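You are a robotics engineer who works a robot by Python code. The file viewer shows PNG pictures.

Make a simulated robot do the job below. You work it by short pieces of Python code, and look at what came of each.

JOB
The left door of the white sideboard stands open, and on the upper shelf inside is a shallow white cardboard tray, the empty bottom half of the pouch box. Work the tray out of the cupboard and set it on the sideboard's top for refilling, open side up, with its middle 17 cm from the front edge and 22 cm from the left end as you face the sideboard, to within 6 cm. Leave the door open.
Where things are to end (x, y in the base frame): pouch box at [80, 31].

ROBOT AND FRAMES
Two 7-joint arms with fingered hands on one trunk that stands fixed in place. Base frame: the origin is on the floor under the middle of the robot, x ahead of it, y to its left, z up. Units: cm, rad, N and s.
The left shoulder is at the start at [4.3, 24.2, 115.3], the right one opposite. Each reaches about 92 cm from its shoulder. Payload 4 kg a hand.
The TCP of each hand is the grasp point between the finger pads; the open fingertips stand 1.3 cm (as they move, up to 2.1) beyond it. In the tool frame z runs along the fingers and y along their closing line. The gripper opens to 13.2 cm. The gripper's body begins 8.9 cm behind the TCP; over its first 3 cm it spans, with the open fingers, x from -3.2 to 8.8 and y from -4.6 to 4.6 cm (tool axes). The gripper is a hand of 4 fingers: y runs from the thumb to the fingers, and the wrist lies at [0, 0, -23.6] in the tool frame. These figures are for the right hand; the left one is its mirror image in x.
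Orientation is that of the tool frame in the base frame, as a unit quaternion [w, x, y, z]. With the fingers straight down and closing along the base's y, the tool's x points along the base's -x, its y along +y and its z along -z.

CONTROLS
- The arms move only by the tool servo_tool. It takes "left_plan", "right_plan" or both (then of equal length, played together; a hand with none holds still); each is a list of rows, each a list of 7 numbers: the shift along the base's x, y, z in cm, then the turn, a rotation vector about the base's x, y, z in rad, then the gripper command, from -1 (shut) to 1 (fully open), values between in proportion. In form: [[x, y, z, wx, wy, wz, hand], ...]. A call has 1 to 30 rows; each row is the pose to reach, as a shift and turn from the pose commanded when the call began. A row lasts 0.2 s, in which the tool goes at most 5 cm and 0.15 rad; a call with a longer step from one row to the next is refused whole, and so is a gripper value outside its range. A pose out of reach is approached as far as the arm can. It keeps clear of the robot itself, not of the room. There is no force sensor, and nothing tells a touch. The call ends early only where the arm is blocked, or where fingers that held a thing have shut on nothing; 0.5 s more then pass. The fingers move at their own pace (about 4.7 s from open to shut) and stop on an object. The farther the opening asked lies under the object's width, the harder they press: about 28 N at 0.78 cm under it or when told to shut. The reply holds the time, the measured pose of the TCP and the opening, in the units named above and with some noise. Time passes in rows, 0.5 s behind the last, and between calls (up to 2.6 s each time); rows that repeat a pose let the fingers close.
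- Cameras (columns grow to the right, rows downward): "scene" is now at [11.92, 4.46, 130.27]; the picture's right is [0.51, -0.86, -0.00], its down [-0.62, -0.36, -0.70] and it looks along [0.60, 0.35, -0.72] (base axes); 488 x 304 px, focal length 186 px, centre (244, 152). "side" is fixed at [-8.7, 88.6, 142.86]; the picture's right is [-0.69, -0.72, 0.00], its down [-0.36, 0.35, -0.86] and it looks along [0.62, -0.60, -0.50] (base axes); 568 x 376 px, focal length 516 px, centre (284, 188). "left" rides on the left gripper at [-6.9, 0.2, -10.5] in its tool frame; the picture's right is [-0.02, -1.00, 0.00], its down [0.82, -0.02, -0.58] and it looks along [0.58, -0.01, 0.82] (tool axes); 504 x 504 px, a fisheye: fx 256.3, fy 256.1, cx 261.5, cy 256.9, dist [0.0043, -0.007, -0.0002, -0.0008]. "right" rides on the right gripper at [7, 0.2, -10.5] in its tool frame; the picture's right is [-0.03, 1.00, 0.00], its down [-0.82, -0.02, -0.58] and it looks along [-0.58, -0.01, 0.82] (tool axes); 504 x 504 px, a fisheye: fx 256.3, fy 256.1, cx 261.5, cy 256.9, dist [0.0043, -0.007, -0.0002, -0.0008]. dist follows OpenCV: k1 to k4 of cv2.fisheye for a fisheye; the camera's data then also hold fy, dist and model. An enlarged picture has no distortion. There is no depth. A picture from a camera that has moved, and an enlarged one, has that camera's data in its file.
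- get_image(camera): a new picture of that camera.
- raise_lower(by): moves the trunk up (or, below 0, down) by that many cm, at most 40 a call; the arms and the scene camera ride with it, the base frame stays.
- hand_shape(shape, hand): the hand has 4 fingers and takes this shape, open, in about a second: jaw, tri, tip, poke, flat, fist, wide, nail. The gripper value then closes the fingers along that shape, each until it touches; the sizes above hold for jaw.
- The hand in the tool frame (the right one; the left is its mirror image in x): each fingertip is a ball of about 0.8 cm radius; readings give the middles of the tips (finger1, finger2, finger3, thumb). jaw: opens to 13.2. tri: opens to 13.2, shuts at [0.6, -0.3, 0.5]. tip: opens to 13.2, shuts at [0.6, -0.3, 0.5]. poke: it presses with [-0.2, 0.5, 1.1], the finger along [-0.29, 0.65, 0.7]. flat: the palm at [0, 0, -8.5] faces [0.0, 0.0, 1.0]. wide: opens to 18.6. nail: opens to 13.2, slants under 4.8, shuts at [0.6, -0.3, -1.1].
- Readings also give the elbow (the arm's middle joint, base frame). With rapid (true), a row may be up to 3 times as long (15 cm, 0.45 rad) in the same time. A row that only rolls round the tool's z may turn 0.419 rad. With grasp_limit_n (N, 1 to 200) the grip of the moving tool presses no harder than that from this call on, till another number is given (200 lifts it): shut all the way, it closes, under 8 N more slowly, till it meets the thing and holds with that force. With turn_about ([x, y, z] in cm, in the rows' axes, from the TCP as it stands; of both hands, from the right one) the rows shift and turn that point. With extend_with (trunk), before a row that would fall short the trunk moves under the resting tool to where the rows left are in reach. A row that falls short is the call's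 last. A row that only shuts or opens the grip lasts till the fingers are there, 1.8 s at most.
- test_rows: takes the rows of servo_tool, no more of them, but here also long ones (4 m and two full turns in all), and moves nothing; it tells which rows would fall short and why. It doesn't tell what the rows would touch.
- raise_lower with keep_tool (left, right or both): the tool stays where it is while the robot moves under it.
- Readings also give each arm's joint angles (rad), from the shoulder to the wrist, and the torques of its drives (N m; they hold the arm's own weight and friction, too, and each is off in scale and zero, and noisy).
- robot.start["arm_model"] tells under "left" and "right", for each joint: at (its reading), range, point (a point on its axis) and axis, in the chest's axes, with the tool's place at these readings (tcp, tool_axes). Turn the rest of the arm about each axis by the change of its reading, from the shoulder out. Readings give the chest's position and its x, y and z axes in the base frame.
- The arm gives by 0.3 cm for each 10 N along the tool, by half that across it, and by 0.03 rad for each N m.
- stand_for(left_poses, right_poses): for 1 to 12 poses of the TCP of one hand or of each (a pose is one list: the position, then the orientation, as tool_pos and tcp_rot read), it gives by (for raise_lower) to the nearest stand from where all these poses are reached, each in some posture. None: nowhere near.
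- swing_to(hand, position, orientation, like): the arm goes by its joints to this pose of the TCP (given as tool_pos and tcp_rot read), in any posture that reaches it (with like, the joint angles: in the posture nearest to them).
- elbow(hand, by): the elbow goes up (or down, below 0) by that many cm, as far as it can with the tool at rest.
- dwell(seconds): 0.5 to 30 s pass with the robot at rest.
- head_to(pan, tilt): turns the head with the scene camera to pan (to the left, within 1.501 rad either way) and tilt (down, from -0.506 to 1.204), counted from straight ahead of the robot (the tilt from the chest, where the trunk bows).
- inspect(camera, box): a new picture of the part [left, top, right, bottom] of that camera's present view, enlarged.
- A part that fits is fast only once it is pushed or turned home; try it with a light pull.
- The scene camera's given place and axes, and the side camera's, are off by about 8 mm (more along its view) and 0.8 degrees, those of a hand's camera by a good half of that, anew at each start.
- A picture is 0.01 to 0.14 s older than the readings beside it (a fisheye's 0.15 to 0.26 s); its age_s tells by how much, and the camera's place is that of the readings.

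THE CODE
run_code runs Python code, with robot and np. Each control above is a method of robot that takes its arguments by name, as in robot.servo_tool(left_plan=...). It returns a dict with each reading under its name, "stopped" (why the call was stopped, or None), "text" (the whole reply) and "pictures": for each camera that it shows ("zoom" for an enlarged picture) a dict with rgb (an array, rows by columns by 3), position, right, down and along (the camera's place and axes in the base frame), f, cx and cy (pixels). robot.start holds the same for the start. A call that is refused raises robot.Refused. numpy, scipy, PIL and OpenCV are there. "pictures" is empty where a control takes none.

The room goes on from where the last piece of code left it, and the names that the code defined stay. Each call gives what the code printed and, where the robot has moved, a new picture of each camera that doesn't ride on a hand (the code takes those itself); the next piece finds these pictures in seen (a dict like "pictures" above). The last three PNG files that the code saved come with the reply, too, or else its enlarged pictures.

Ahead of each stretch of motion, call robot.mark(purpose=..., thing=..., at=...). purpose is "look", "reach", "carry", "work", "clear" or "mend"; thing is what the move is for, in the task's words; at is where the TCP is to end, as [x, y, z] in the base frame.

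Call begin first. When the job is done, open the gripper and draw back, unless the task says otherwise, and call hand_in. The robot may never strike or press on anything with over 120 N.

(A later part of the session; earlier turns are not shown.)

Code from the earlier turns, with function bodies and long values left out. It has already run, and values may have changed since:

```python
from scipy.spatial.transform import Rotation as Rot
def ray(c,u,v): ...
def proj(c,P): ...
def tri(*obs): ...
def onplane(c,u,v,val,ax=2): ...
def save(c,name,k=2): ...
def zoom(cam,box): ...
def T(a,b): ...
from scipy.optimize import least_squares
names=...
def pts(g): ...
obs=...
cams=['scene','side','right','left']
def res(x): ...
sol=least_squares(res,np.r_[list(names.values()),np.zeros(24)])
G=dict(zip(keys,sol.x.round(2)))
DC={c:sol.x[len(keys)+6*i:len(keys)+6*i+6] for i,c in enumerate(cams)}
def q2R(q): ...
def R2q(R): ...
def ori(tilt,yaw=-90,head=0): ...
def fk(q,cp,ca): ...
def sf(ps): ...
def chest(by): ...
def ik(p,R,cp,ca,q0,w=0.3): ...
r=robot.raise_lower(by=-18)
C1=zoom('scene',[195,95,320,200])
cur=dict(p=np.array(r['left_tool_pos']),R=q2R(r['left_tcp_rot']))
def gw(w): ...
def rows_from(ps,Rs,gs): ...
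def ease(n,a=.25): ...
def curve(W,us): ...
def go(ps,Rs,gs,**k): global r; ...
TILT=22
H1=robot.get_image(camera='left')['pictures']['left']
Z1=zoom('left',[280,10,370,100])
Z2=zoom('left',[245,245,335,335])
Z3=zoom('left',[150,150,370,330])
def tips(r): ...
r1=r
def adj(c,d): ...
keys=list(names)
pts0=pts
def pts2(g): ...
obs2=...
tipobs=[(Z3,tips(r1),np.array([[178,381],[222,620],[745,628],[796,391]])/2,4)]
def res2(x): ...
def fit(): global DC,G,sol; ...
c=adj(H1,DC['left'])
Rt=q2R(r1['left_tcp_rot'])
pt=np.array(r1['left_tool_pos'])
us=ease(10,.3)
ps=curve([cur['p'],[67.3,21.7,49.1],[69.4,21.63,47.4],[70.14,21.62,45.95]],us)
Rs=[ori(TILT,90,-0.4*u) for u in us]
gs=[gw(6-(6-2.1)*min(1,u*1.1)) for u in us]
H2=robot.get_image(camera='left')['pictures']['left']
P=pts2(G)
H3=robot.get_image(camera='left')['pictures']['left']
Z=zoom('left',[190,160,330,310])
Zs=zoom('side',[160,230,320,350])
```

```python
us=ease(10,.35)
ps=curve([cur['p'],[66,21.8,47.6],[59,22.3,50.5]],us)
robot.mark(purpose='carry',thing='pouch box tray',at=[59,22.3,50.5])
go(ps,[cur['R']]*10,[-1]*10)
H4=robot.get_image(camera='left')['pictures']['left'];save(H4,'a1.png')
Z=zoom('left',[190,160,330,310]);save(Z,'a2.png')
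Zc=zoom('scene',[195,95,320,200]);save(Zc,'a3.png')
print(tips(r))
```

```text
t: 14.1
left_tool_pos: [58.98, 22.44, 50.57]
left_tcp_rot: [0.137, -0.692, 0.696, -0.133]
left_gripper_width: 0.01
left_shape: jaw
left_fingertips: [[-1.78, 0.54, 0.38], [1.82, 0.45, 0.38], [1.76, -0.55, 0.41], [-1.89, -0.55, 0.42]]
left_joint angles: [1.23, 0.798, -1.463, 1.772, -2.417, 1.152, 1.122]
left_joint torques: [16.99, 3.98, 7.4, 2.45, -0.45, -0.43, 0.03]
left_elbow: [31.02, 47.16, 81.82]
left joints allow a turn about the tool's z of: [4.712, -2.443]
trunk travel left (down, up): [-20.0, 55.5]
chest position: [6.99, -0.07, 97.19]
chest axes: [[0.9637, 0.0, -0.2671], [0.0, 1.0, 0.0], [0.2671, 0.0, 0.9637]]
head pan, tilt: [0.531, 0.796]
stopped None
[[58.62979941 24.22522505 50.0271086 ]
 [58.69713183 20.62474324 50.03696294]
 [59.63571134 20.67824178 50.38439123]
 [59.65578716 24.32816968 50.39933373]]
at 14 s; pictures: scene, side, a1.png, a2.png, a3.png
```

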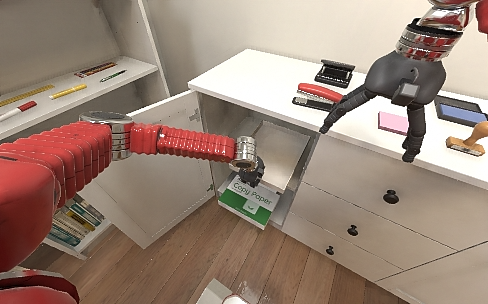

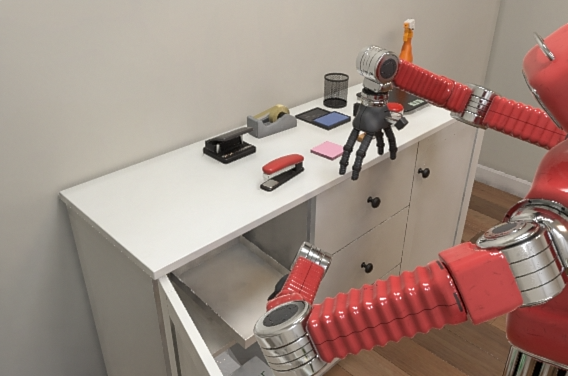

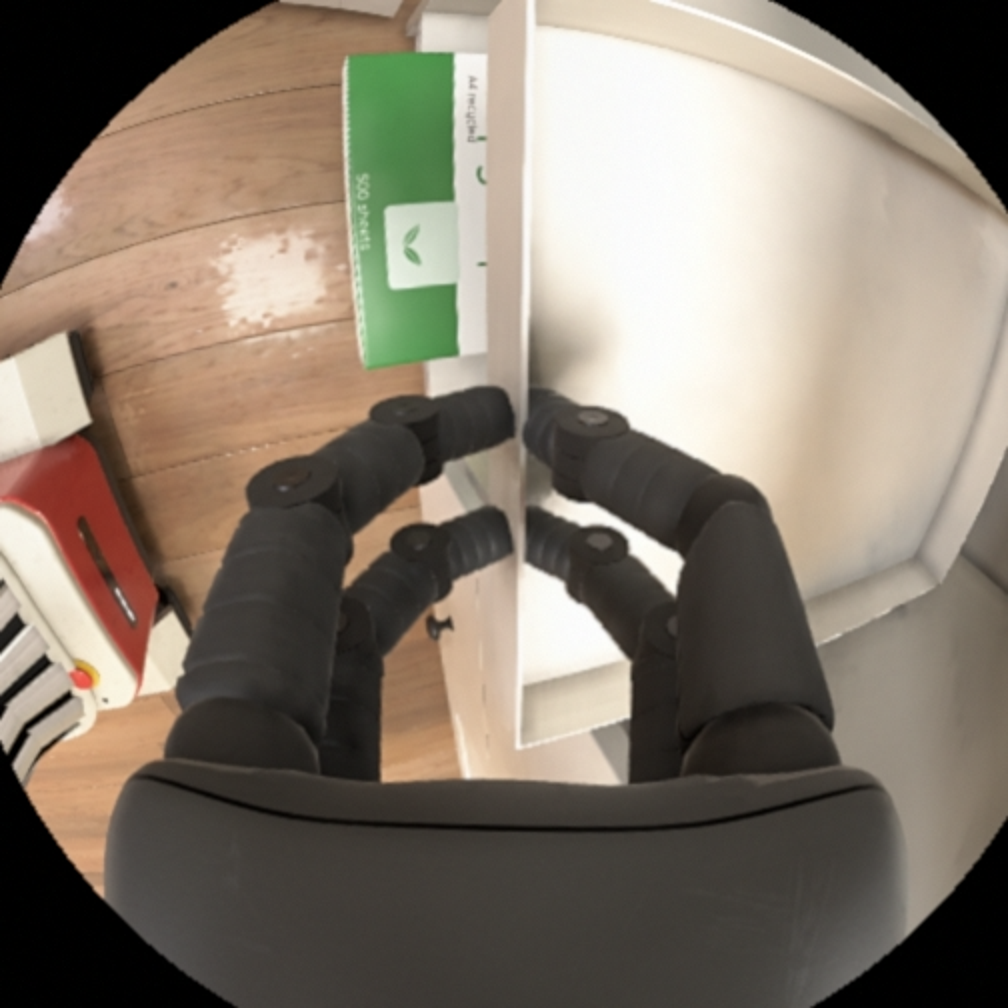

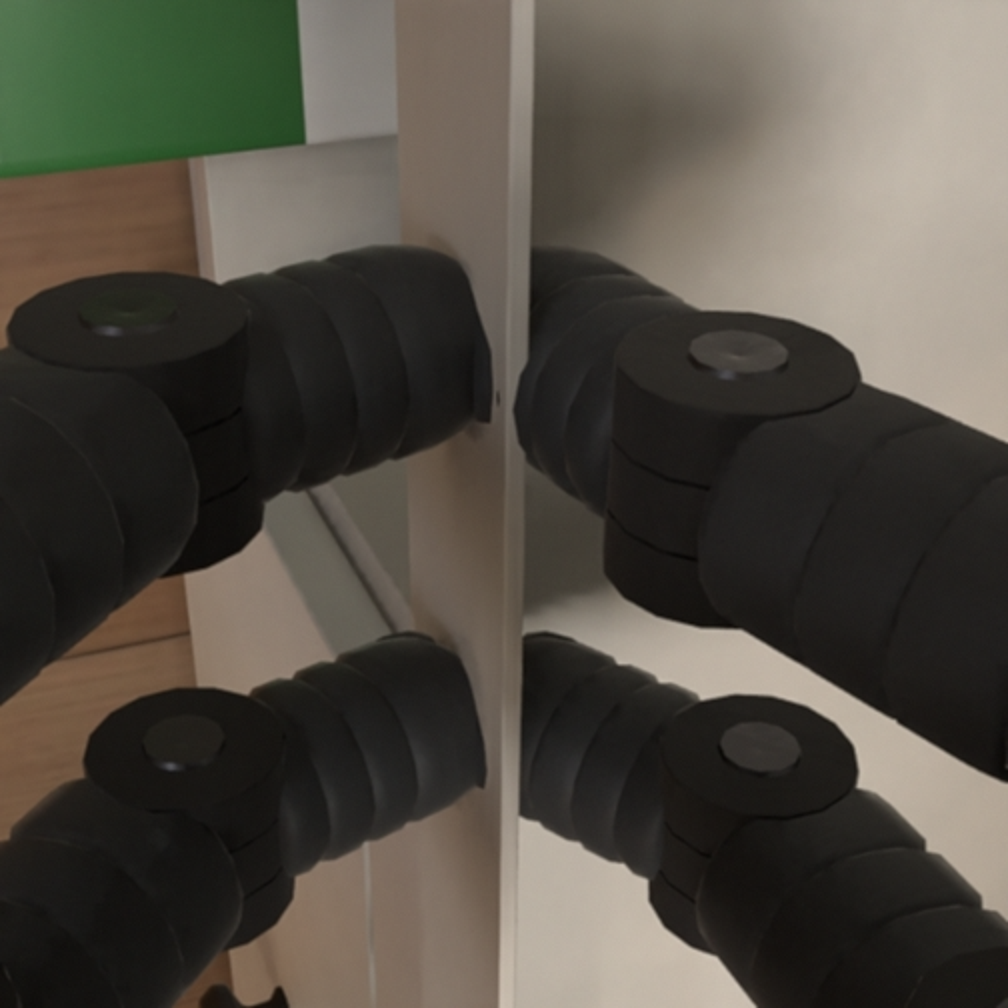

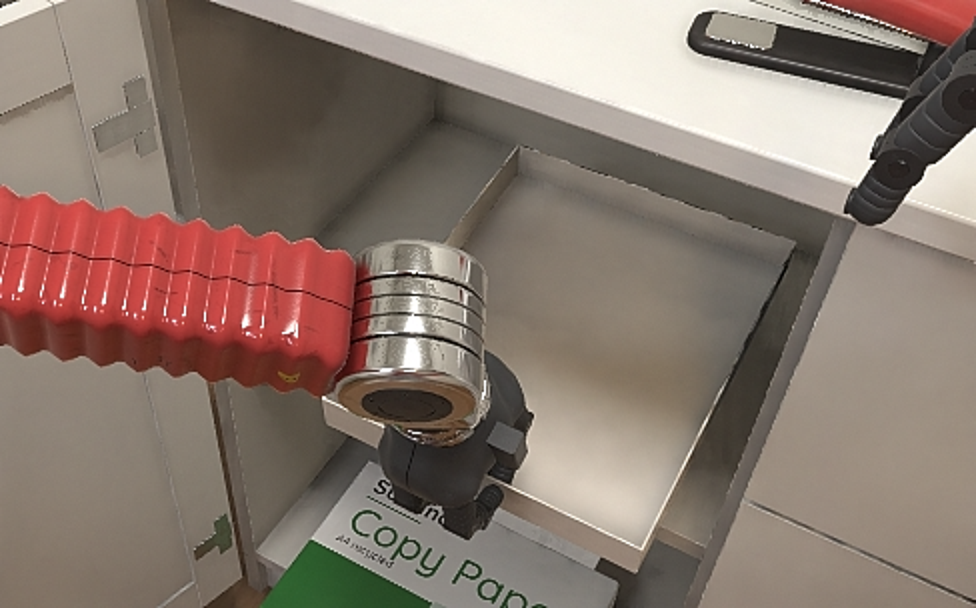

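```python
TW,TL,TH=24.25,30.55,3.09
TP=dict(FLt=[0,TW/2,TH],FLb=[0,TW/2,0],FRt=[0,-TW/2,TH],FRb=[0,-TW/2,0],BLt=[TL,TW/2,TH],BRt=[TL,-TW/2,TH],BLb=[TL,TW/2,0],BRb=[TL,-TW/2,0])
def fit_tray(ob,x0):
    def f(x):
        R=Rot.from_euler('xyz',x[3:],degrees=True)
        return np.concatenate([(proj(adj(c,DC[cn]),x[:3]+R.apply(TP[k]))[0]-np.array([u,v])/2) for cn,c,k,u,v in ob])
    so=least_squares(f,np.r_[x0,0,0,0]);x=so.x;R=Rot.from_euler('xyz',x[3:],degrees=True)
    print('tray',x.round(2),'res',so.fun.round(1));print({k:(x[:3]+R.apply(v)).round(1).tolist() for k,v in TP.items()},'mid',(x[:3]+R.apply([TL/2,0,0])).round(1))
    return x
x=fit_tray([('scene',Zc,'BLt',519,145),('scene',Zc,'BRt',796,243),('scene',Zc,'FRt',642,550),('scene',Zc,'FRb',637,574),('left',H4,'FRt',517,749),('left',H4,'BRt',941,586)],[59,22,48])
def ddoor(p):
    a=np.array([62.5,51.0,78]);b=np.array([19.5,61.7,78]);t=np.clip((p-a)@(b-a)/((b-a)@(b-a)),0,1);n=a+t*(b-a);n[2]=min(78,p[2]);return np.linalg.norm(p-n)
def sim(ps,Rs,cp=None,ca=None,q=None,ev=2):
    cp=r['chest position'] if cp is None else cp;ca=r['chest axes'] if ca is None else ca
    q=np.array(r['left_joint angles']) if q is None else q
    for i,(p,R) in enumerate(zip(ps,Rs)):
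        q,e=ik(p,R,cp,ca,q);J=fk(q,cp,ca)[2]
        if i%ev==ev-1:print(np.round(p,1),q.round(2),round(e,2),'elb',J[3].round(1),'door',ddoor(J[3]).round(1))
    return q
us=ease(16,.25)
for end in([28.5,22,51],[28.5,17,51],[28.5,14,56]):
    ps=curve([cur['p'],[40,21.5,(51+end[2])/2],end],us);Rs=[ori(22-4*u,90,-0.4) for u in us]
    print(robot.test_rows(left_plan=rows_from(ps,Rs,[-1]*16))['text'])
    sim(ps,Rs)
```

```text
tray [59.37 22.21 48.47 -0.09 -5.43  0.06] res [ 0.2  0.1  0.1  0.   0.6 -0.  -0.1 -1.  -0.8 -0.1  0.2 -0.2]
{'FLt': [59.1, 34.3, 51.5], 'FLb': [59.4, 34.3, 48.4], 'FRt': [59.1, 10.1, 51.6], 'FRb': [59.4, 10.1, 48.5], 'BLt': [89.5, 34.4, 54.4], 'BRt': [89.5, 10.1, 54.5], 'BLb': [89.8, 34.4, 51.3], 'BRb': [89.8, 10.1, 51.4]} mid [74.6 22.2 49.9]
left hand would fall short: row 13, 14, 15, 16 (row 13: joint 4, 5 at its end (1 is at the shoulder); short by 0.7 cm and 0.0 rad; the last pose is in reach with the trunk moved by 5.0 cm; with extend_with the robot looks for a place from which the rows are in reach)
left fingertips at the last pose, as now bent (base frame): [[28.2, 23.9, 50.6], [28.1, 20.3, 50.5], [29.2, 20.2, 50.9], [29.2, 23.8, 50.9]]
[57.7 22.2 50.6] [ 1.22  0.81 -1.47  1.81 -2.43  1.15  1.14] 0.0 elb [30.5 47.8 81.6] door 11.4
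[53.9 21.9 50.7] [ 1.18  0.86 -1.48  1.93 -2.48  1.19  1.21] 0.0 elb [29.1 49.  81.6] door 10.6
[48.8 21.6 50.9] [ 1.14  0.92 -1.5   2.08 -2.55  1.25  1.3 ] 0.0 elb [27.2 50.4 81.5] door 9.8
[43.8 21.5 51. ] [ 1.08  0.97 -1.53  2.22 -2.62  1.3   1.39] 0.0 elb [25.3 51.6 81.4] door 9.1
[38.7 21.5 51. ] [ 1.02  1.01 -1.57  2.34 -2.72  1.35  1.46] 0.0 elb [23.4 52.5 81.2] door 8.6
[33.6 21.7 51. ] [ 0.94  1.05 -1.61  2.44 -2.83  1.39  1.53] 0.0 elb [21.4 53.3 80.9] door 8.2
[29.8 21.9 51. ] [ 1.44  0.95 -2.25  2.51 -2.86  1.35  1.89] 0.69 elb [28.8 51.5 86.2] door 11.2
[28.5 22.  51. ] [ 1.52  0.88 -2.37  2.51 -2.86  1.34  1.99] 1.2 elb [31.  50.1 87.1] door 12.5
every row is in reach
left fingertips at the last pose, as now bent (base frame): [[28.2, 18.9, 50.6], [28.1, 15.3, 50.5], [29.2, 15.2, 50.9], [29.2, 18.8, 50.9]]
[57.6 22.3 50.6] [ 1.22  0.82 -1.47  1.81 -2.43  1.15  1.14] 0.0 elb [30.4 47.9 81.6] door 11.4
[53.6 22.2 50.7] [ 1.18  0.87 -1.48  1.94 -2.48  1.19  1.21] 0.0 elb [28.8 49.3 81.7] door 10.4
[48.4 22.  50.9] [ 1.13  0.94 -1.5   2.1  -2.55  1.24  1.31] 0.0 elb [26.8 50.8 81.7] door 9.6
[43.2 21.7 51. ] [ 1.07  0.98 -1.53  2.23 -2.63  1.3   1.39] 0.0 elb [24.9 51.8 81.5] door 9.0
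[38.2 21.2 51. ] [ 1.01  1.01 -1.57  2.35 -2.73  1.36  1.47] 0.0 elb [23.3 52.4 80.9] door 8.6
[33.3 19.5 51. ] [ 0.94  0.97 -1.62  2.44 -2.84  1.46  1.56] 0.0 elb [22.6 51.7 79.1] door 9.1
[29.7 17.6 51. ] [ 1.3   0.82 -2.11  2.49 -2.86  1.48  1.91] 0.03 elb [30.3 48.3 82.1] door 11.2
[28.5 17.  51. ] [ 1.4   0.73 -2.26  2.5  -2.86  1.49  2.06] 0.0 elb [33.4 45.9 83.2] door 13.1
left hand would fall short: row 12, 13, 14, 15, 16 (row 12: joint 4 at its end (1 is at the shoulder); short by 1.8 cm and 0.0 rad; the last pose is in reach with the trunk moved by 5.0 cm; with extend_with the robot looks for a place from which the rows are in reach)
left fingertips at the last pose, as now bent (base frame): [[28.2, 15.9, 55.6], [28.1, 12.3, 55.5], [29.2, 12.2, 55.9], [29.2, 15.8, 55.9]]
[57.5 22.3 50.7] [ 1.22  0.82 -1.47  1.82 -2.43  1.16  1.14] 0.0 elb [30.4 48.  81.7] door 11.3
[53.2 22.2 51.3] [ 1.18  0.89 -1.48  1.97 -2.48  1.21  1.22] 0.0 elb [28.6 49.6 81.9] door 10.3
[47.6 22.  52.2] [ 1.14  0.95 -1.5   2.15 -2.54  1.27  1.32] 0.0 elb [26.5 51.2 82.2] door 9.5
[42.4 21.7 53.1] [ 1.09  1.   -1.52  2.3  -2.61  1.34  1.4 ] 0.0 elb [24.8 52.3 82.3] door 8.9
[37.5 20.9 54. ] [ 1.05  1.02 -1.55  2.44 -2.68  1.43  1.49] 0.0 elb [23.7 52.7 81.8] door 8.6
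[32.8 18.  55. ] [ 0.99  0.92 -1.59  2.51 -2.75  1.59  1.58] 0.77 elb [24.5 50.5 78.9] door 9.7
[29.6 15.  55.7] [ 0.93  0.77 -1.59  2.51 -2.79  1.75  1.64] 2.2 elb [25.6 46.5 74.9] door 13.3
[28.5 14.  56. ] [ 0.88  0.71 -1.57  2.51 -2.82  1.82  1.64] 2.49 elb [25.4 44.9 73.2] door 14.9
at 14 s; pictures: scene, side
```

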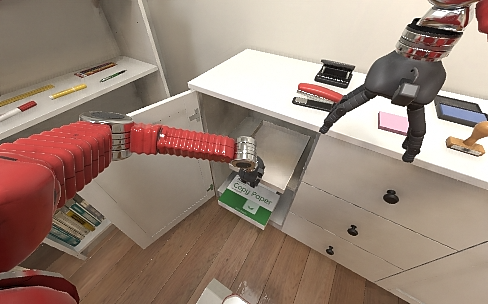

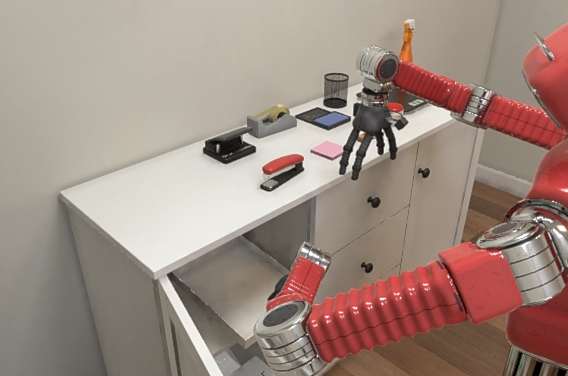

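```python
robot.mark(purpose='carry',thing='pouch box tray',at=[59,22.3,62.5])
r=robot.raise_lower(by=12)
print(r['text'])
cur.update(p=np.array(r['left_tool_pos']),R=q2R(r['left_tcp_rot']))
H5=robot.get_image(camera='left')['pictures']['left'];save(H5,'a1.png')
us=ease(16,.25)
for end in([28.5,22.3,62],[28.5,20,61]):
    ps=curve([cur['p'],end],us);Rs=[ori(22-4*u,90,-0.4) for u in us]
    print(robot.test_rows(left_plan=rows_from(ps,Rs,[-1]*16))['text'])
    sim(ps,Rs)
```

```text
t: 16.1
left_tool_pos: [59.12, 22.28, 62.49]
left_tcp_rot: [0.137, -0.69, 0.698, -0.136]
left_gripper_width: 0.01
left_shape: jaw
left_fingertips: [[-1.78, 0.54, 0.38], [1.82, 0.45, 0.38], [1.76, -0.55, 0.41], [-1.89, -0.55, 0.42]]
left_joint angles: [0.873, 0.686, -1.096, 1.646, -2.491, 1.244, 0.873]
left_joint torques: [17.28, 4.62, 6.82, 3.78, -0.43, -0.48, 0.17]
left_elbow: [26.12, 44.55, 88.62]
right_tool_pos: [55.13, -2.04, 98.34]
right_tcp_rot: [0.0, 0.0, 1.0, 0.002]
right_gripper_width: 13.19
right_shape: jaw
right_fingertips: [[1.78, 7.38, 0.56], [-1.81, 7.41, 0.47], [-1.81, -7.42, 0.46], [1.84, -7.4, 0.49]]
right_joint angles: [1.656, 0.197, -1.105, 1.419, 1.443, -2.007, -0.391]
right_joint torques: [20.74, -2.02, 6.51, 1.91, 0.2, 0.02, 0.08]
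right_elbow: [40.67, -28.54, 108.89]
trunk travel left (down, up): [-32.0, 43.5]
chest position: [3.63, 0.01, 109.34]
chest axes: [[0.9906, 0.0, -0.1371], [0.0, 1.0, -0.0002], [0.1371, 0.0002, 0.9906]]
head pan, tilt: [0.531, 0.796]
every row is in reach
left fingertips at the last pose, as now bent (base frame): [[28.0, 24.2, 61.6], [28.0, 20.6, 61.6], [29.1, 20.6, 61.9], [29.1, 24.2, 61.9]]
[57.8 22.3 62.5] [ 0.86  0.7  -1.1   1.67 -2.49  1.25  0.89] 0.0 elb [25.6 44.9 88.5] door 18.2
[54.  22.3 62.4] [ 0.8   0.76 -1.1   1.81 -2.52  1.28  0.96] 0.0 elb [23.7 46.5 88.4] door 17.2
[48.9 22.3 62.3] [ 0.73  0.83 -1.12  1.96 -2.57  1.32  1.05] 0.0 elb [21.2 48.4 88.5] door 16.3
[43.8 22.3 62.2] [ 0.66  0.89 -1.13  2.11 -2.63  1.34  1.13] 0.0 elb [18.7 50.1 88.8] door 15.7
[38.7 22.3 62.2] [ 0.58  0.95 -1.16  2.23 -2.7   1.37  1.21] 0.0 elb [16.4 51.4 89.1] door 15.5
[33.6 22.3 62.1] [ 0.5   1.   -1.2   2.34 -2.79  1.39  1.29] 0.0 elb [14.1 52.5 89.5] door 15.7
[29.8 22.3 62. ] [ 0.53  1.05 -1.34  2.42 -2.86  1.39  1.39] 0.02 elb [13.9 53.4 90.7] door 16.2
[28.5 22.3 62. ] [ 1.05  1.03 -1.95  2.44 -2.86  1.33  1.69] 0.19 elb [21.1 53.1 95.7] door 19.4
every row is in reach
left fingertips at the last pose, as now bent (base frame): [[28.0, 21.9, 60.6], [28.0, 18.3, 60.6], [29.1, 18.3, 60.9], [29.1, 21.9, 60.9]]
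[57.8 22.2 62.4] [ 0.86  0.7  -1.1   1.67 -2.49  1.25  0.89] 0.0 elb [25.6 44.8 88.4] door 18.2
[54.  21.9 62.2] [ 0.8   0.75 -1.11  1.8  -2.53  1.28  0.97] 0.0 elb [23.8 46.3 88.2] door 17.3
[48.9 21.5 62. ] [ 0.73  0.81 -1.12  1.95 -2.58  1.32  1.06] 0.0 elb [21.4 47.9 88.1] door 16.4
[43.8 21.1 61.7] [ 0.66  0.86 -1.14  2.09 -2.65  1.36  1.14] 0.0 elb [19.2 49.2 88. ] door 15.8
[38.7 20.8 61.5] [ 0.58  0.9  -1.18  2.21 -2.72  1.39  1.22] 0.0 elb [17.  50.2 87.9] door 15.4
[33.6 20.4 61.2] [ 0.5   0.93 -1.22  2.32 -2.82  1.43  1.3 ] 0.0 elb [14.8 50.9 87.8] door 15.3
[29.8 20.1 61.1] [ 0.8   0.98 -1.66  2.38 -2.86  1.4   1.57] 0.06 elb [19.1 51.8 91.4] door 16.6
[28.5 20.  61. ] [ 1.24  0.87 -2.19  2.4  -2.86  1.33  1.89] 0.06 elb [26.8 49.6 96.5] door 21.0
at 16 s; pictures: scene, side, a1.png
```

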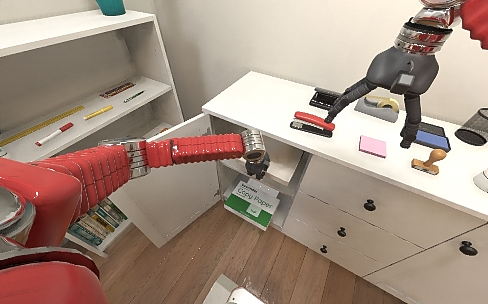

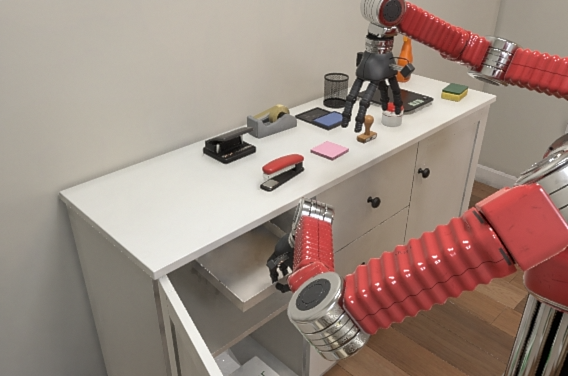

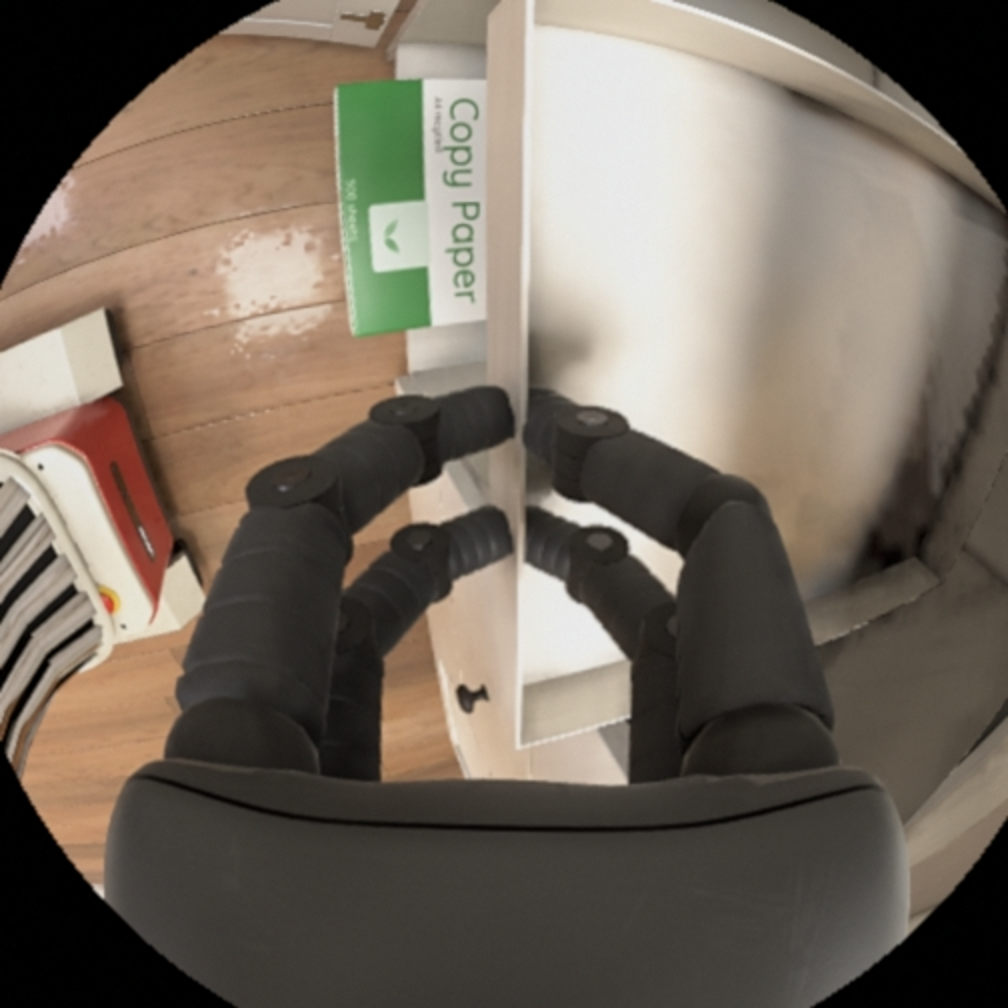

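```python
us=ease(18,.3)
end=[29,22.3,63.3]
ps=curve([cur['p'],end],us);Rs=[ori(22-4.5*u,90,-0.4) for u in us]
t=robot.test_rows(left_plan=rows_from(ps,Rs,[-1]*18))['text'];print(t)
sim(ps,Rs,ev=6)
if t.startswith('every row'):
    robot.mark(purpose='carry',thing='pouch box tray',at=end)
    go(ps,Rs,[-1]*18)
    H6=robot.get_image(camera='left')['pictures']['left'];save(H6,'a1.png')
    Zc=zoom('scene',[90,100,330,290]);save(Zc,'a2.png')
```

```text
every row is in reach
left fingertips at the last pose, as now bent (base frame): [[28.5, 24.2, 62.9], [28.5, 20.6, 62.9], [29.6, 20.6, 63.2], [29.6, 24.2, 63.2]]
[51.2 22.3 62.7] [ 0.77  0.8  -1.11  1.9  -2.54  1.31  1.01] 0.0 elb [22.3 47.7 88.6] door 16.7
[36.9 22.3 63.1] [ 0.57  0.98 -1.16  2.29 -2.7   1.4   1.24] 0.0 elb [15.9 51.9 89.6] door 15.6
[29.  22.3 63.3] [ 0.44  1.05 -1.23  2.46 -2.85  1.44  1.35] 0.0 elb [12.5 53.4 90.3] door 16.4
t: 20.0
left_tool_pos: [28.9, 22.56, 63.45]
left_tcp_rot: [0.106, -0.698, 0.7, -0.107]
left_gripper_width: 0.01
left_shape: jaw
left_fingertips: [[-1.78, 0.54, 0.38], [1.82, 0.45, 0.38], [1.76, -0.55, 0.41], [-1.89, -0.55, 0.42]]
left_joint angles: [0.424, 1.054, -1.208, 2.477, -2.84, 1.454, 1.347]
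left_joint torques: [6.49, 7.77, 3.57, 4.64, -0.32, -0.35, 0.12]
left_elbow: [12.38, 53.46, 90.52]
left joints allow a turn about the tool's z of: [5.061, -1.745]
trunk travel left (down, up): [-32.0, 43.5]
chest position: [3.63, 0.09, 109.22]
chest axes: [[0.9906, 0.0, -0.1366], [0.0, 1.0, -0.0001], [0.1366, 0.0001, 0.9906]]
head pan, tilt: [0.531, 0.796]
stopped None
at 20 s; pictures: scene, side, a1.png, a2.png
```

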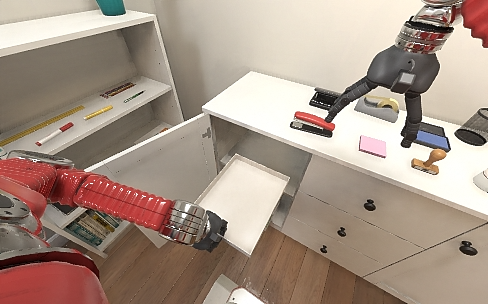

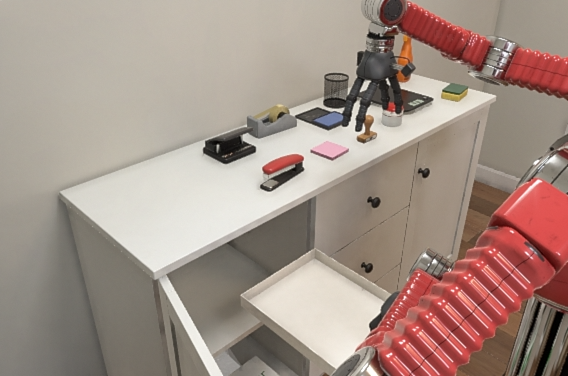

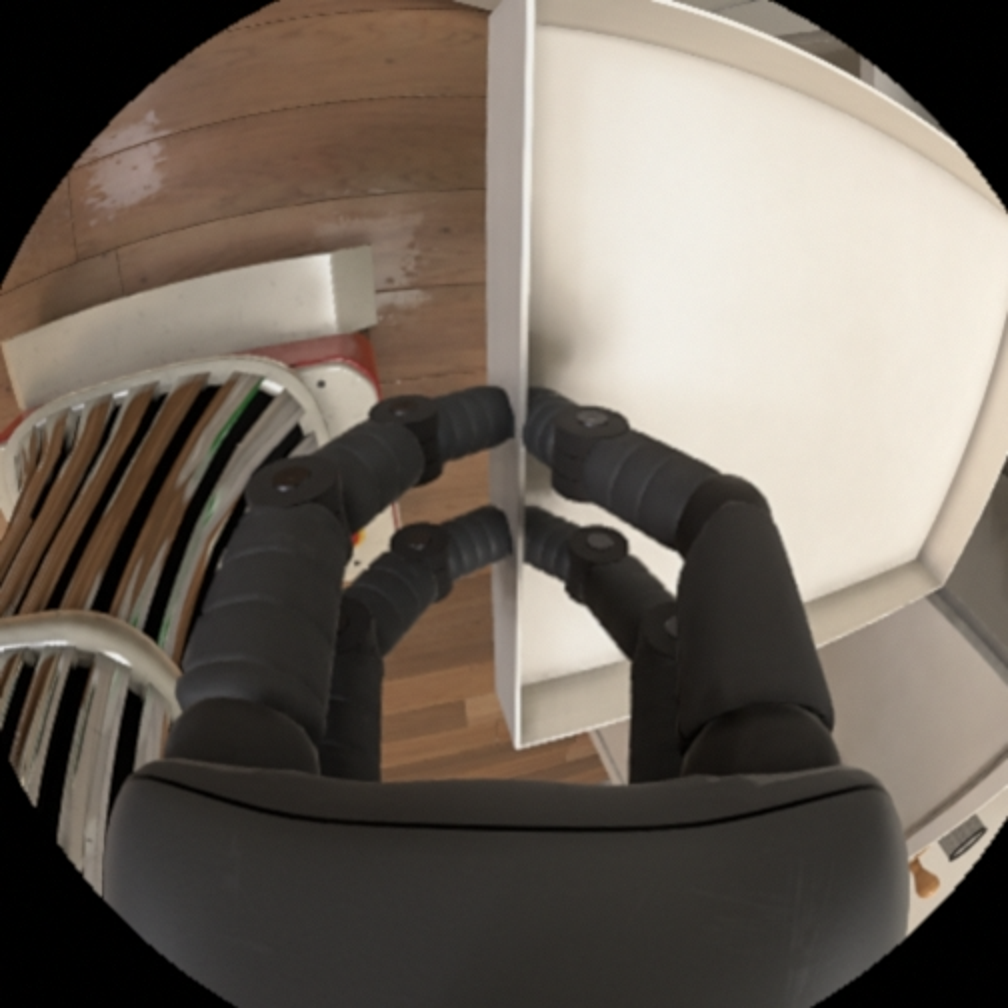

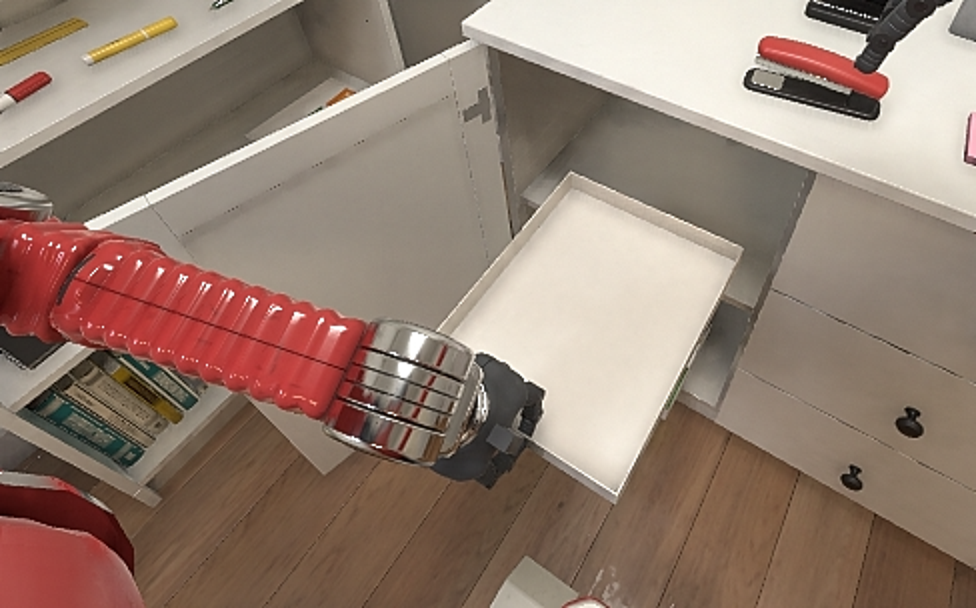

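```python
x=fit_tray([('scene',Zc,'BLt',571,171),('scene',Zc,'BRt',744,247),('scene',Zc,'FRt',618,496),('side',seen['side'],'BLt',482,588),('side',seen['side'],'BRt',631,496),('left',H6,'FRt',517,749),('left',H6,'BRt',944,586)],[29,22,61])
q=np.array(r['left_joint angles'])
for by in(-6,-2,2,6,10,18):
    cp,ca=chest(by);q=sim([cur['p']],[cur['R']],cp,ca,q,ev=1)
us=ease(20,.3)
ps=curve([[29,22.3,87.3],[40,29,87.3],[55,32.3,86.3],[64.7,32.3,83.5]],us)
sim(ps,[cur['R']]*20,cp,ca,q)
```

```text
tray [29.18 22.26 61.51  0.2  -1.26  0.33] res [-0.5 -0.2 -0.5  0.4  0.5 -1.1  0.5  0.1  0.1  0.3 -0.1 -0.1 -0.1  0.6]
{'FLt': [29.0, 34.4, 64.6], 'FLb': [29.1, 34.4, 61.5], 'FRt': [29.2, 10.1, 64.6], 'FRb': [29.2, 10.1, 61.5], 'BLt': [59.6, 34.5, 65.3], 'BRt': [59.7, 10.3, 65.2], 'BLb': [59.7, 34.6, 62.2], 'BRb': [59.8, 10.3, 62.1]} mid [44.4 22.3 61.8]
[29.  22.3 63.3] [ 0.47  1.06 -1.27  2.47 -2.86  1.44  1.37] 0.01 elb [13.2 53.6 90.7] door 16.3
[29.  22.3 63.3] [ 0.86  1.02 -1.79  2.34 -2.86  1.28  1.6 ] 0.24 elb [18.8 52.8 97.6] door 21.5
[29.  22.3 63.3] [ 1.02  0.92 -2.06  2.2  -2.86  1.16  1.75] 0.58 elb [ 22.2  50.6 102.5] door 26.5
[29.  22.3 63.3] [ 0.98  0.84 -2.1   2.05 -2.86  1.06  1.78] 0.87 elb [ 22.5  48.7 105.4] door 29.8
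[29.  22.3 63.3] [ 0.92  0.77 -2.12  1.9  -2.86  0.98  1.8 ] 1.22 elb [ 22.6  46.8 107.7] door 32.7
[29.  22.3 63.3] [ 0.87  0.59 -2.22  1.59 -2.86  0.81  1.9 ] 2.07 elb [ 24.1  41.8 112.2] door 38.7
[29.7 22.9 87.3] [ 1.27  0.97 -2.2   2.37 -2.71  1.19  1.76] 0.0 elb [ 22.5  51.9 125.3] door 48.1
[32.  24.6 87.3] [ 1.32  1.01 -2.2   2.32 -2.65  1.11  1.69] 0.0 elb [ 21.8  52.7 126.5] door 49.2
[35.9 27.1 87.3] [ 1.38  1.04 -2.2   2.22 -2.55  1.01  1.56] 0.0 elb [ 21.2  53.4 128. ] door 50.6
[40.8 29.3 87.3] [ 1.44  1.03 -2.19  2.07 -2.41  0.91  1.43] 0.0 elb [ 21.9  53.1 129.1] door 51.7
[46.  30.9 87.1] [ 1.47  0.97 -2.19  1.9  -2.26  0.82  1.28] 0.0 elb [ 23.6  52.  129.6] door 52.3
[51.5 32.  86.7] [ 1.48  0.89 -2.17  1.7  -2.09  0.75  1.12] 0.0 elb [ 25.9  50.  129.6] door 52.5
[56.8 32.3 86. ] [ 1.45  0.78 -2.14  1.47 -1.91  0.7   0.94] 0.0 elb [ 28.5  47.2 128.7] door 52.0
[61.2 32.3 84.8] [ 1.39  0.67 -2.09  1.24 -1.76  0.68  0.75] 0.0 elb [ 30.5  44.1 126.8] door 50.9
[63.8 32.3 83.8] [ 1.34  0.6  -2.05  1.06 -1.65  0.68  0.61] 0.0 elb [ 31.5  41.8 125.1] door 49.9
[64.7 32.3 83.5] [ 1.32  0.57 -2.03  1.   -1.62  0.69  0.56] 0.0 elb [ 31.8  40.9 124.4] door 49.5
at 20 s; pictures: none, as the robot has not moved
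```

```python
q=np.array(r['left_joint angles'])
for by in(-6,-3,0,3,6,9,12,18):
    cp,ca=chest(by);q=sim([cur['p']+[0,0,by+6]],[cur['R']],cp,ca,q,ev=1)
sim(ps,[cur['R']]*20,cp,ca,q)
print(sf([([29,22.3,87.3],cur['R'])]),sf([([29,22.3,87.3],cur['R']),([64.7,32.3,82],cur['R'])]))
```

```text
[29.  22.3 63.3] [ 0.47  1.06 -1.27  2.47 -2.86  1.44  1.37] 0.01 elb [13.2 53.6 90.7] door 16.3
[29.  22.3 66.3] [ 0.46  1.05 -1.27  2.45 -2.84  1.43  1.37] 0.0 elb [12.9 53.5 93.8] door 19.0
[29.  22.3 69.3] [ 0.46  1.05 -1.28  2.44 -2.82  1.42  1.36] 0.0 elb [12.5 53.4 96.9] door 21.8
[29.  22.3 72.3] [ 0.46  1.04 -1.28  2.42 -2.79  1.42  1.35] 0.0 elb [ 12.2  53.2 100. ] door 24.7
[29.  22.3 75.3] [ 0.45  1.04 -1.29  2.4  -2.77  1.41  1.35] 0.0 elb [ 11.9  53.1 103.2] door 27.7
[29.  22.3 78.3] [ 0.45  1.03 -1.29  2.38 -2.75  1.4   1.34] 0.0 elb [ 11.6  53.  106.3] door 30.6
[29.  22.3 81.3] [ 0.45  1.03 -1.29  2.38 -2.75  1.4   1.34] 0.0 elb [ 11.6  53.  109.3] door 33.4
[29.  22.3 87.3] [ 0.45  1.03 -1.29  2.38 -2.75  1.4   1.34] 0.0 elb [ 11.6  53.  115.3] door 39.1
[29.7 22.9 87.3] [ 0.46  1.05 -1.28  2.37 -2.73  1.38  1.33] 0.0 elb [ 11.7  53.3 115.7] door 39.4
[32.  24.6 87.3] [ 0.49  1.08 -1.25  2.32 -2.66  1.32  1.27] 0.0 elb [ 11.9  53.9 116.9] door 40.4
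[35.9 27.1 87.3] [ 0.55  1.1  -1.22  2.22 -2.56  1.24  1.17] 0.0 elb [ 12.4  54.4 118.2] door 41.4
[40.8 29.3 87.3] [ 0.61  1.08 -1.19  2.07 -2.45  1.19  1.05] 0.0 elb [ 13.9  54.  118.5] door 41.6
[46.  30.9 87.1] [ 0.68  1.02 -1.17  1.9  -2.36  1.16  0.92] 0.0 elb [ 16.   52.8 118.1] door 41.2
[51.5 32.  86.7] [ 0.75  0.93 -1.16  1.7  -2.28  1.14  0.78] 0.0 elb [ 18.7  50.9 117.4] door 40.8
[56.8 32.3 86. ] [ 0.82  0.82 -1.16  1.47 -2.23  1.12  0.65] 0.0 elb [ 22.   48.  116.6] door 40.6
[61.2 32.3 84.8] [ 0.88  0.69 -1.16  1.24 -2.2   1.08  0.54] 0.0 elb [ 24.9  44.6 115.9] door 40.9
[63.8 32.3 83.8] [ 0.91  0.61 -1.16  1.06 -2.17  1.04  0.45] 0.0 elb [ 26.8  42.1 115.7] door 41.5
[64.7 32.3 83.5] [ 0.92  0.58 -1.15  1.   -2.16  1.03  0.41] 0.0 elb [ 27.5  41.1 115.7] door 41.8
20.0 -30.0
at 20 s; pictures: scene, side
```

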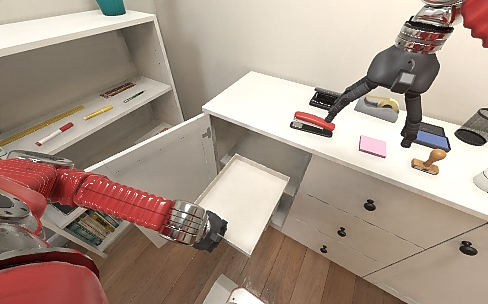

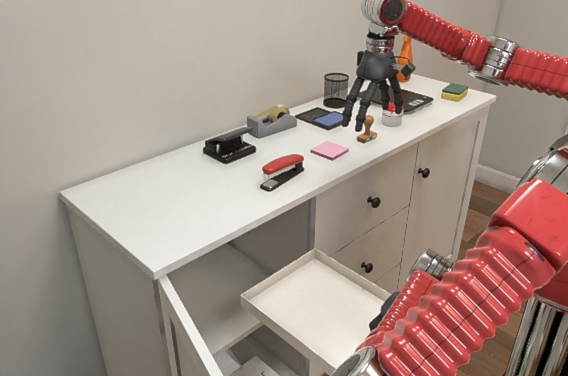

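```python
robot.mark(purpose='carry',thing='pouch box tray',at=[29,22.3,86.3])
r=robot.raise_lower(by=23)
print(r['text'],r['stopped'])
cur.update(p=np.array(r['left_tool_pos']),R=q2R(r['left_tcp_rot']))
H7=robot.get_image(camera='left')['pictures']['left'];save(H7,'a1.png')
Zc=zoom('scene',[130,100,370,290]);save(Zc,'a2.png')
us=ease(20,.3)
ps=curve([cur['p'],[36,29.5,86.5],[48,32.3,86.2],[64.7,32.3,83.8]],us)
print(robot.test_rows(left_plan=rows_from(ps,[cur['R']]*20,[-1]*20))['text'])
print(robot.test_rows(left_plan=rows_from([ps[8],ps[-1],[65,32.3,81.8]],[cur['R']]*3,[-1]*3))['text'])
sim(ps,[cur['R']]*20)
```

```text
t: 23.3
left_tool_pos: [28.85, 22.25, 86.41]
left_tcp_rot: [0.106, -0.698, 0.7, -0.107]
left_gripper_width: 0.01
left_shape: jaw
left_fingertips: [[-1.75, 0.57, 0.35], [1.82, 0.45, 0.38], [1.76, -0.55, 0.41], [-1.85, -0.47, 0.36]]
left_joint angles: [0.091, 0.93, -0.874, 2.402, -2.805, 1.499, 1.126]
left_joint torques: [7.02, 7.93, 4.01, 5.43, -0.41, -0.3, 0.16]
left_elbow: [6.16, 51.3, 109.87]
right_tool_pos: [54.95, -2.08, 121.58]
right_tcp_rot: [0.0, -0.001, 1.0, 0.0]
right_gripper_width: 13.19
right_shape: jaw
right_fingertips: [[1.78, 7.38, 0.56], [-1.81, 7.41, 0.47], [-1.81, -7.42, 0.46], [1.84, -7.4, 0.49]]
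right_joint angles: [1.532, 0.148, -1.086, 1.274, 1.367, -2.007, -0.504]
right_joint torques: [21.3, -2.01, 5.76, 2.41, 0.06, -0.02, 0.07]
right_elbow: [37.97, -26.95, 131.95]
trunk travel left (down, up): [-55.0, 20.5]
chest position: [0.53, -0.0, 132.3]
chest axes: [[0.9999, 0.0, -0.0154], [0.0, 1.0, 0.0], [0.0154, 0.0, 0.9999]]
head pan, tilt: [0.531, 0.796] None
every row is in reach
left fingertips at the last pose, as now bent (base frame): [[64.3, 34.2, 83.2], [64.4, 30.6, 83.3], [65.4, 30.6, 83.6], [65.3, 34.2, 83.6]]
every row is in reach
left fingertips at the last pose, as now bent (base frame): [[64.6, 34.2, 81.2], [64.7, 30.6, 81.3], [65.7, 30.6, 81.6], [65.6, 34.2, 81.6]]
[29.4 23.1 86.4] [ 0.09  0.95 -0.86  2.39 -2.78  1.47  1.12] 0.0 elb [  6.2  51.7 110.2] door 36.3
[31.2 25.6 86.5] [ 0.11  1.01 -0.82  2.35 -2.7   1.4   1.08] 0.0 elb [  6.4  53.  112. ] door 37.5
[34.6 28.7 86.5] [ 0.15  1.06 -0.77  2.26 -2.59  1.32  1.  ] 0.0 elb [  7.2  54.1 113.8] door 38.6
[39.5 30.8 86.5] [ 0.25  1.03 -0.75  2.12 -2.49  1.29  0.88] 0.0 elb [  9.2  53.5 113.5] door 37.9
[45.2 32.1 86.3] [ 0.37  0.95 -0.74  1.94 -2.42  1.3   0.76] 0.0 elb [ 12.2  51.8 112.4] door 36.5
[50.8 32.3 86. ] [ 0.49  0.85 -0.76  1.75 -2.4   1.3   0.65] 0.0 elb [ 15.8  49.3 111.2] door 35.6
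[56.3 32.3 85.4] [ 0.61  0.73 -0.78  1.52 -2.39  1.28  0.54] 0.0 elb [ 19.7  46.2 110.6] door 35.9
[61.  32.3 84.6] [ 0.71  0.63 -0.8   1.3  -2.38  1.24  0.43] 0.0 elb [ 23.2  43.2 110.7] door 36.9
[63.8 32.3 84. ] [ 0.77  0.55 -0.81  1.13 -2.38  1.2   0.36] 0.0 elb [ 25.4  40.9 111.2] door 38.1
[64.7 32.3 83.8] [ 0.8   0.53 -0.81  1.07 -2.38  1.19  0.34] 0.0 elb [ 26.2  40.1 111.4] door 38.6
at 23 s; pictures: scene, side, a1.png, a2.png
```

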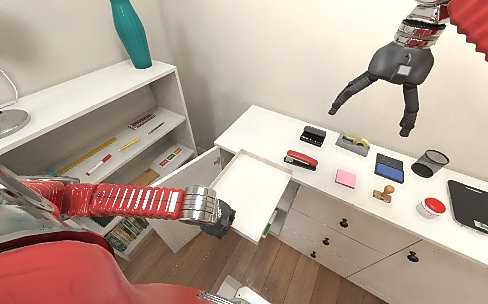

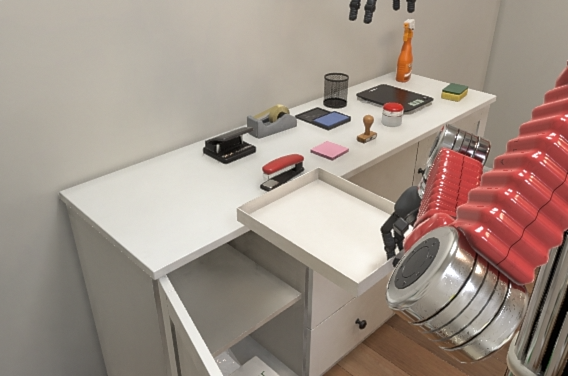

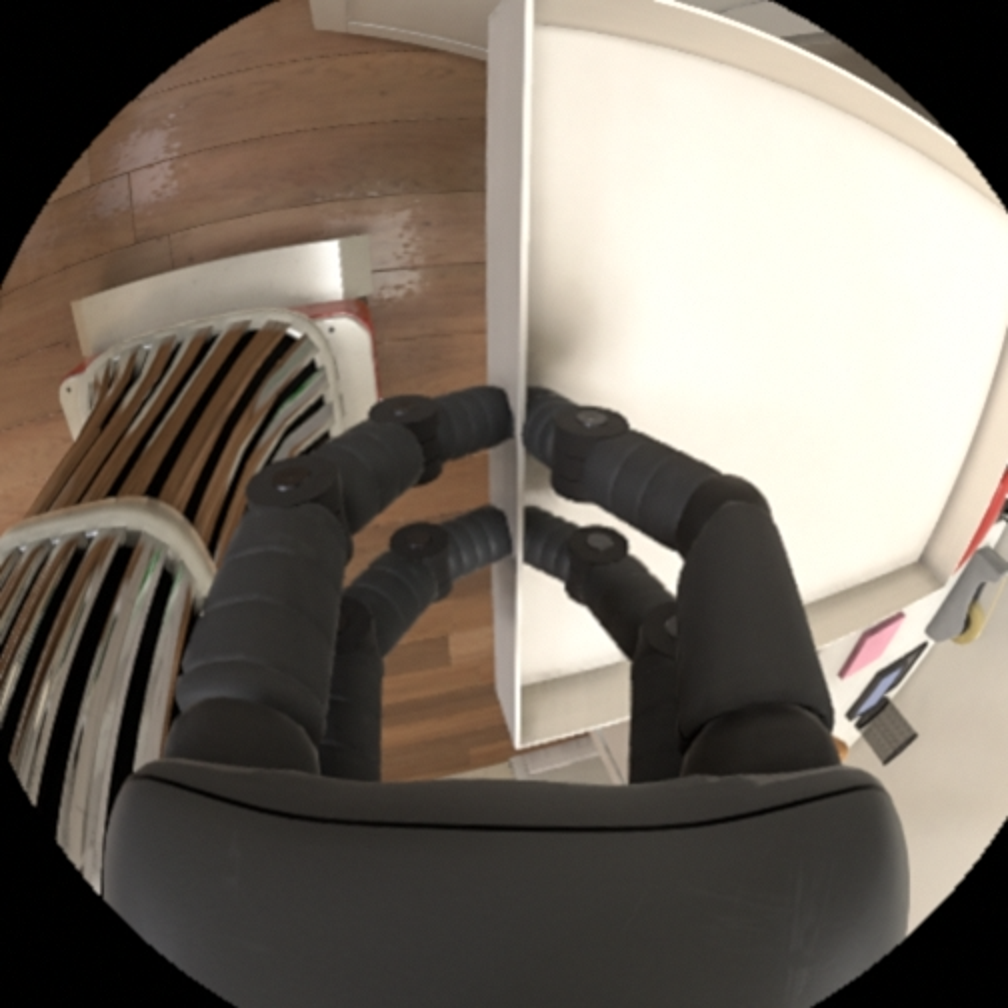

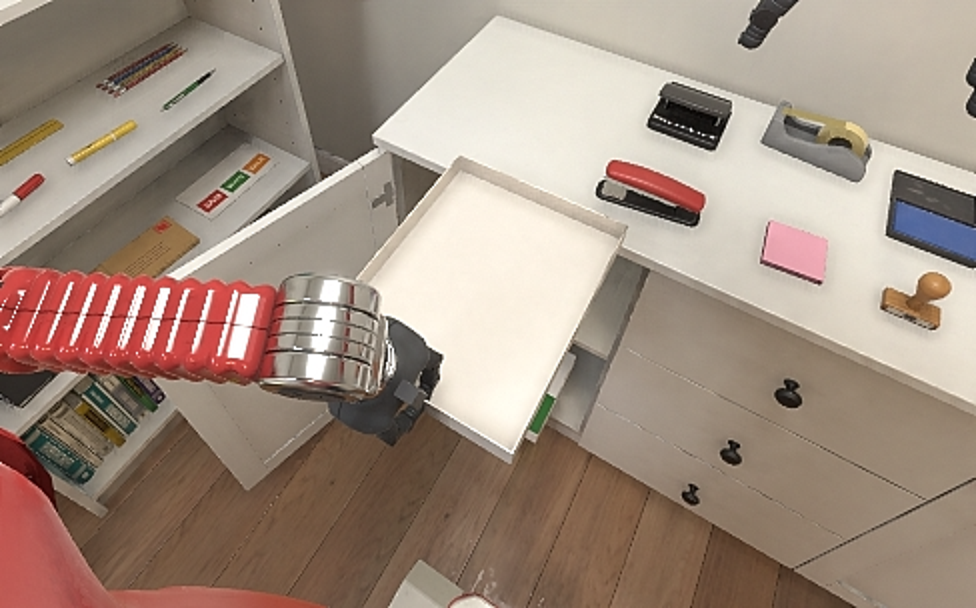

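```python
x=fit_tray([('scene',Zc,'BLt',460,155),('scene',Zc,'BRt',628,226),('scene',Zc,'FRt',513,455),('side',seen['side'],'BLt',474,414),('side',seen['side'],'BRt',638,335),('side',seen['side'],'FLt',717,569),('left',H7,'FRt',516,750)],[29,22,84])
N=26
t=(np.arange(N)+.5)/N;v=np.minimum(1,np.minimum(t/.25,((1-t)/.42)**1.2));us=np.cumsum(v)/v.sum()
end=[64.6,31.8,82.15]
ps=curve([cur['p'],[31.3,28.3,86.5],[36.5,31.7,86.5],[46,32.1,86.3],[58,31.9,85.1],[63.4,31.8,83.5],end],us)
Rs=[ori(17.4-0.7*u**3,90,-0.3-0.3*u) for u in us]
tt=robot.test_rows(left_plan=rows_from(ps,Rs,[-1]*N))['text'];print(tt);print(ps.round(1))
if tt.startswith('every row') and abs(x[4]+1)<1.5 and x[2]>83.7:
    robot.mark(purpose='carry',thing='pouch box tray',at=end)
    go(ps,Rs,[-1]*N)
    H8=robot.get_image(camera='left')['pictures']['left'];save(H8,'a1.png')
    Zc=zoom('scene',[200,90,340,190]);save(Zc,'a2.png')
    Zs=zoom('side',[100,130,320,280]);save(Zs,'a3.png')
```

```text
tray [29.04 22.2  84.12 -0.84 -1.62  0.18] res [-0.4  0.2 -0.3 -0.1 -0.2 -1.1  1.   0.7  0.9 -0.8  0.3 -0.7  0.1 -0.5]
{'FLt': [28.9, 34.4, 87.0], 'FLb': [29.0, 34.3, 83.9], 'FRt': [29.0, 10.1, 87.4], 'FRb': [29.1, 10.1, 84.3], 'BLt': [59.5, 34.5, 87.9], 'BRt': [59.5, 10.2, 88.3], 'BLb': [59.5, 34.4, 84.8], 'BRb': [59.6, 10.2, 85.2]} mid [44.3 22.3 84.6]
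every row is in reach
left fingertips at the last pose, as now bent (base frame): [[64.2, 33.7, 81.6], [64.2, 30.1, 81.6], [65.3, 30.1, 81.9], [65.2, 33.7, 81.9]]
[[28.9 22.5 86.4]
 [29.  23.1 86.4]
 [29.2 24.1 86.4]
 [29.7 25.4 86.5]
 [30.4 27.  86.5]
 [31.5 28.5 86.5]
 [33.4 30.3 86.5]
 [35.7 31.5 86.5]
 [38.  31.8 86.5]
 [40.4 32.  86.5]
 [43.  32.1 86.4]
 [45.5 32.1 86.3]
 [48.  32.1 86.2]
 [50.5 32.1 86. ]
 [53.  32.  85.8]
 [55.3 32.  85.5]
 [57.4 31.9 85.2]
 [59.2 31.9 84.9]
 [60.8 31.8 84.5]
 [62.1 31.8 84.1]
 [63.1 31.8 83.7]
 [63.7 31.8 83.2]
 [64.2 31.8 82.8]
 [64.4 31.8 82.4]
 [64.6 31.8 82.2]
 [64.6 31.8 82.2]]
t: 28.6
left_tool_pos: [64.56, 31.96, 82.53]
left_tcp_rot: [0.105, -0.695, 0.704, -0.104]
left_gripper_width: 0.01
left_shape: jaw
left_fingertips: [[-1.75, 0.57, 0.35], [1.75, 0.58, 0.38], [1.76, -0.55, 0.41], [-1.85, -0.47, 0.36]]
left_joint angles: [0.794, 0.508, -0.819, 1.035, -2.382, 1.166, 0.321]
left_joint torques: [18.87, 4.45, 3.81, 3.26, -0.27, -0.7, 0.15]
left_elbow: [26.43, 39.53, 111.36]
left joints allow a turn about the tool's z of: [3.491, -2.967]
trunk travel left (down, up): [-55.0, 20.5]
chest position: [0.53, -0.17, 132.45]
chest axes: [[0.9999, 0.0, -0.0147], [0.0, 1.0, 0.0002], [0.0147, -0.0002, 0.9999]]
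head pan, tilt: [0.531, 0.796]
stopped None
at 29 s; pictures: scene, side, a1.png, a2.png, a3.png
```

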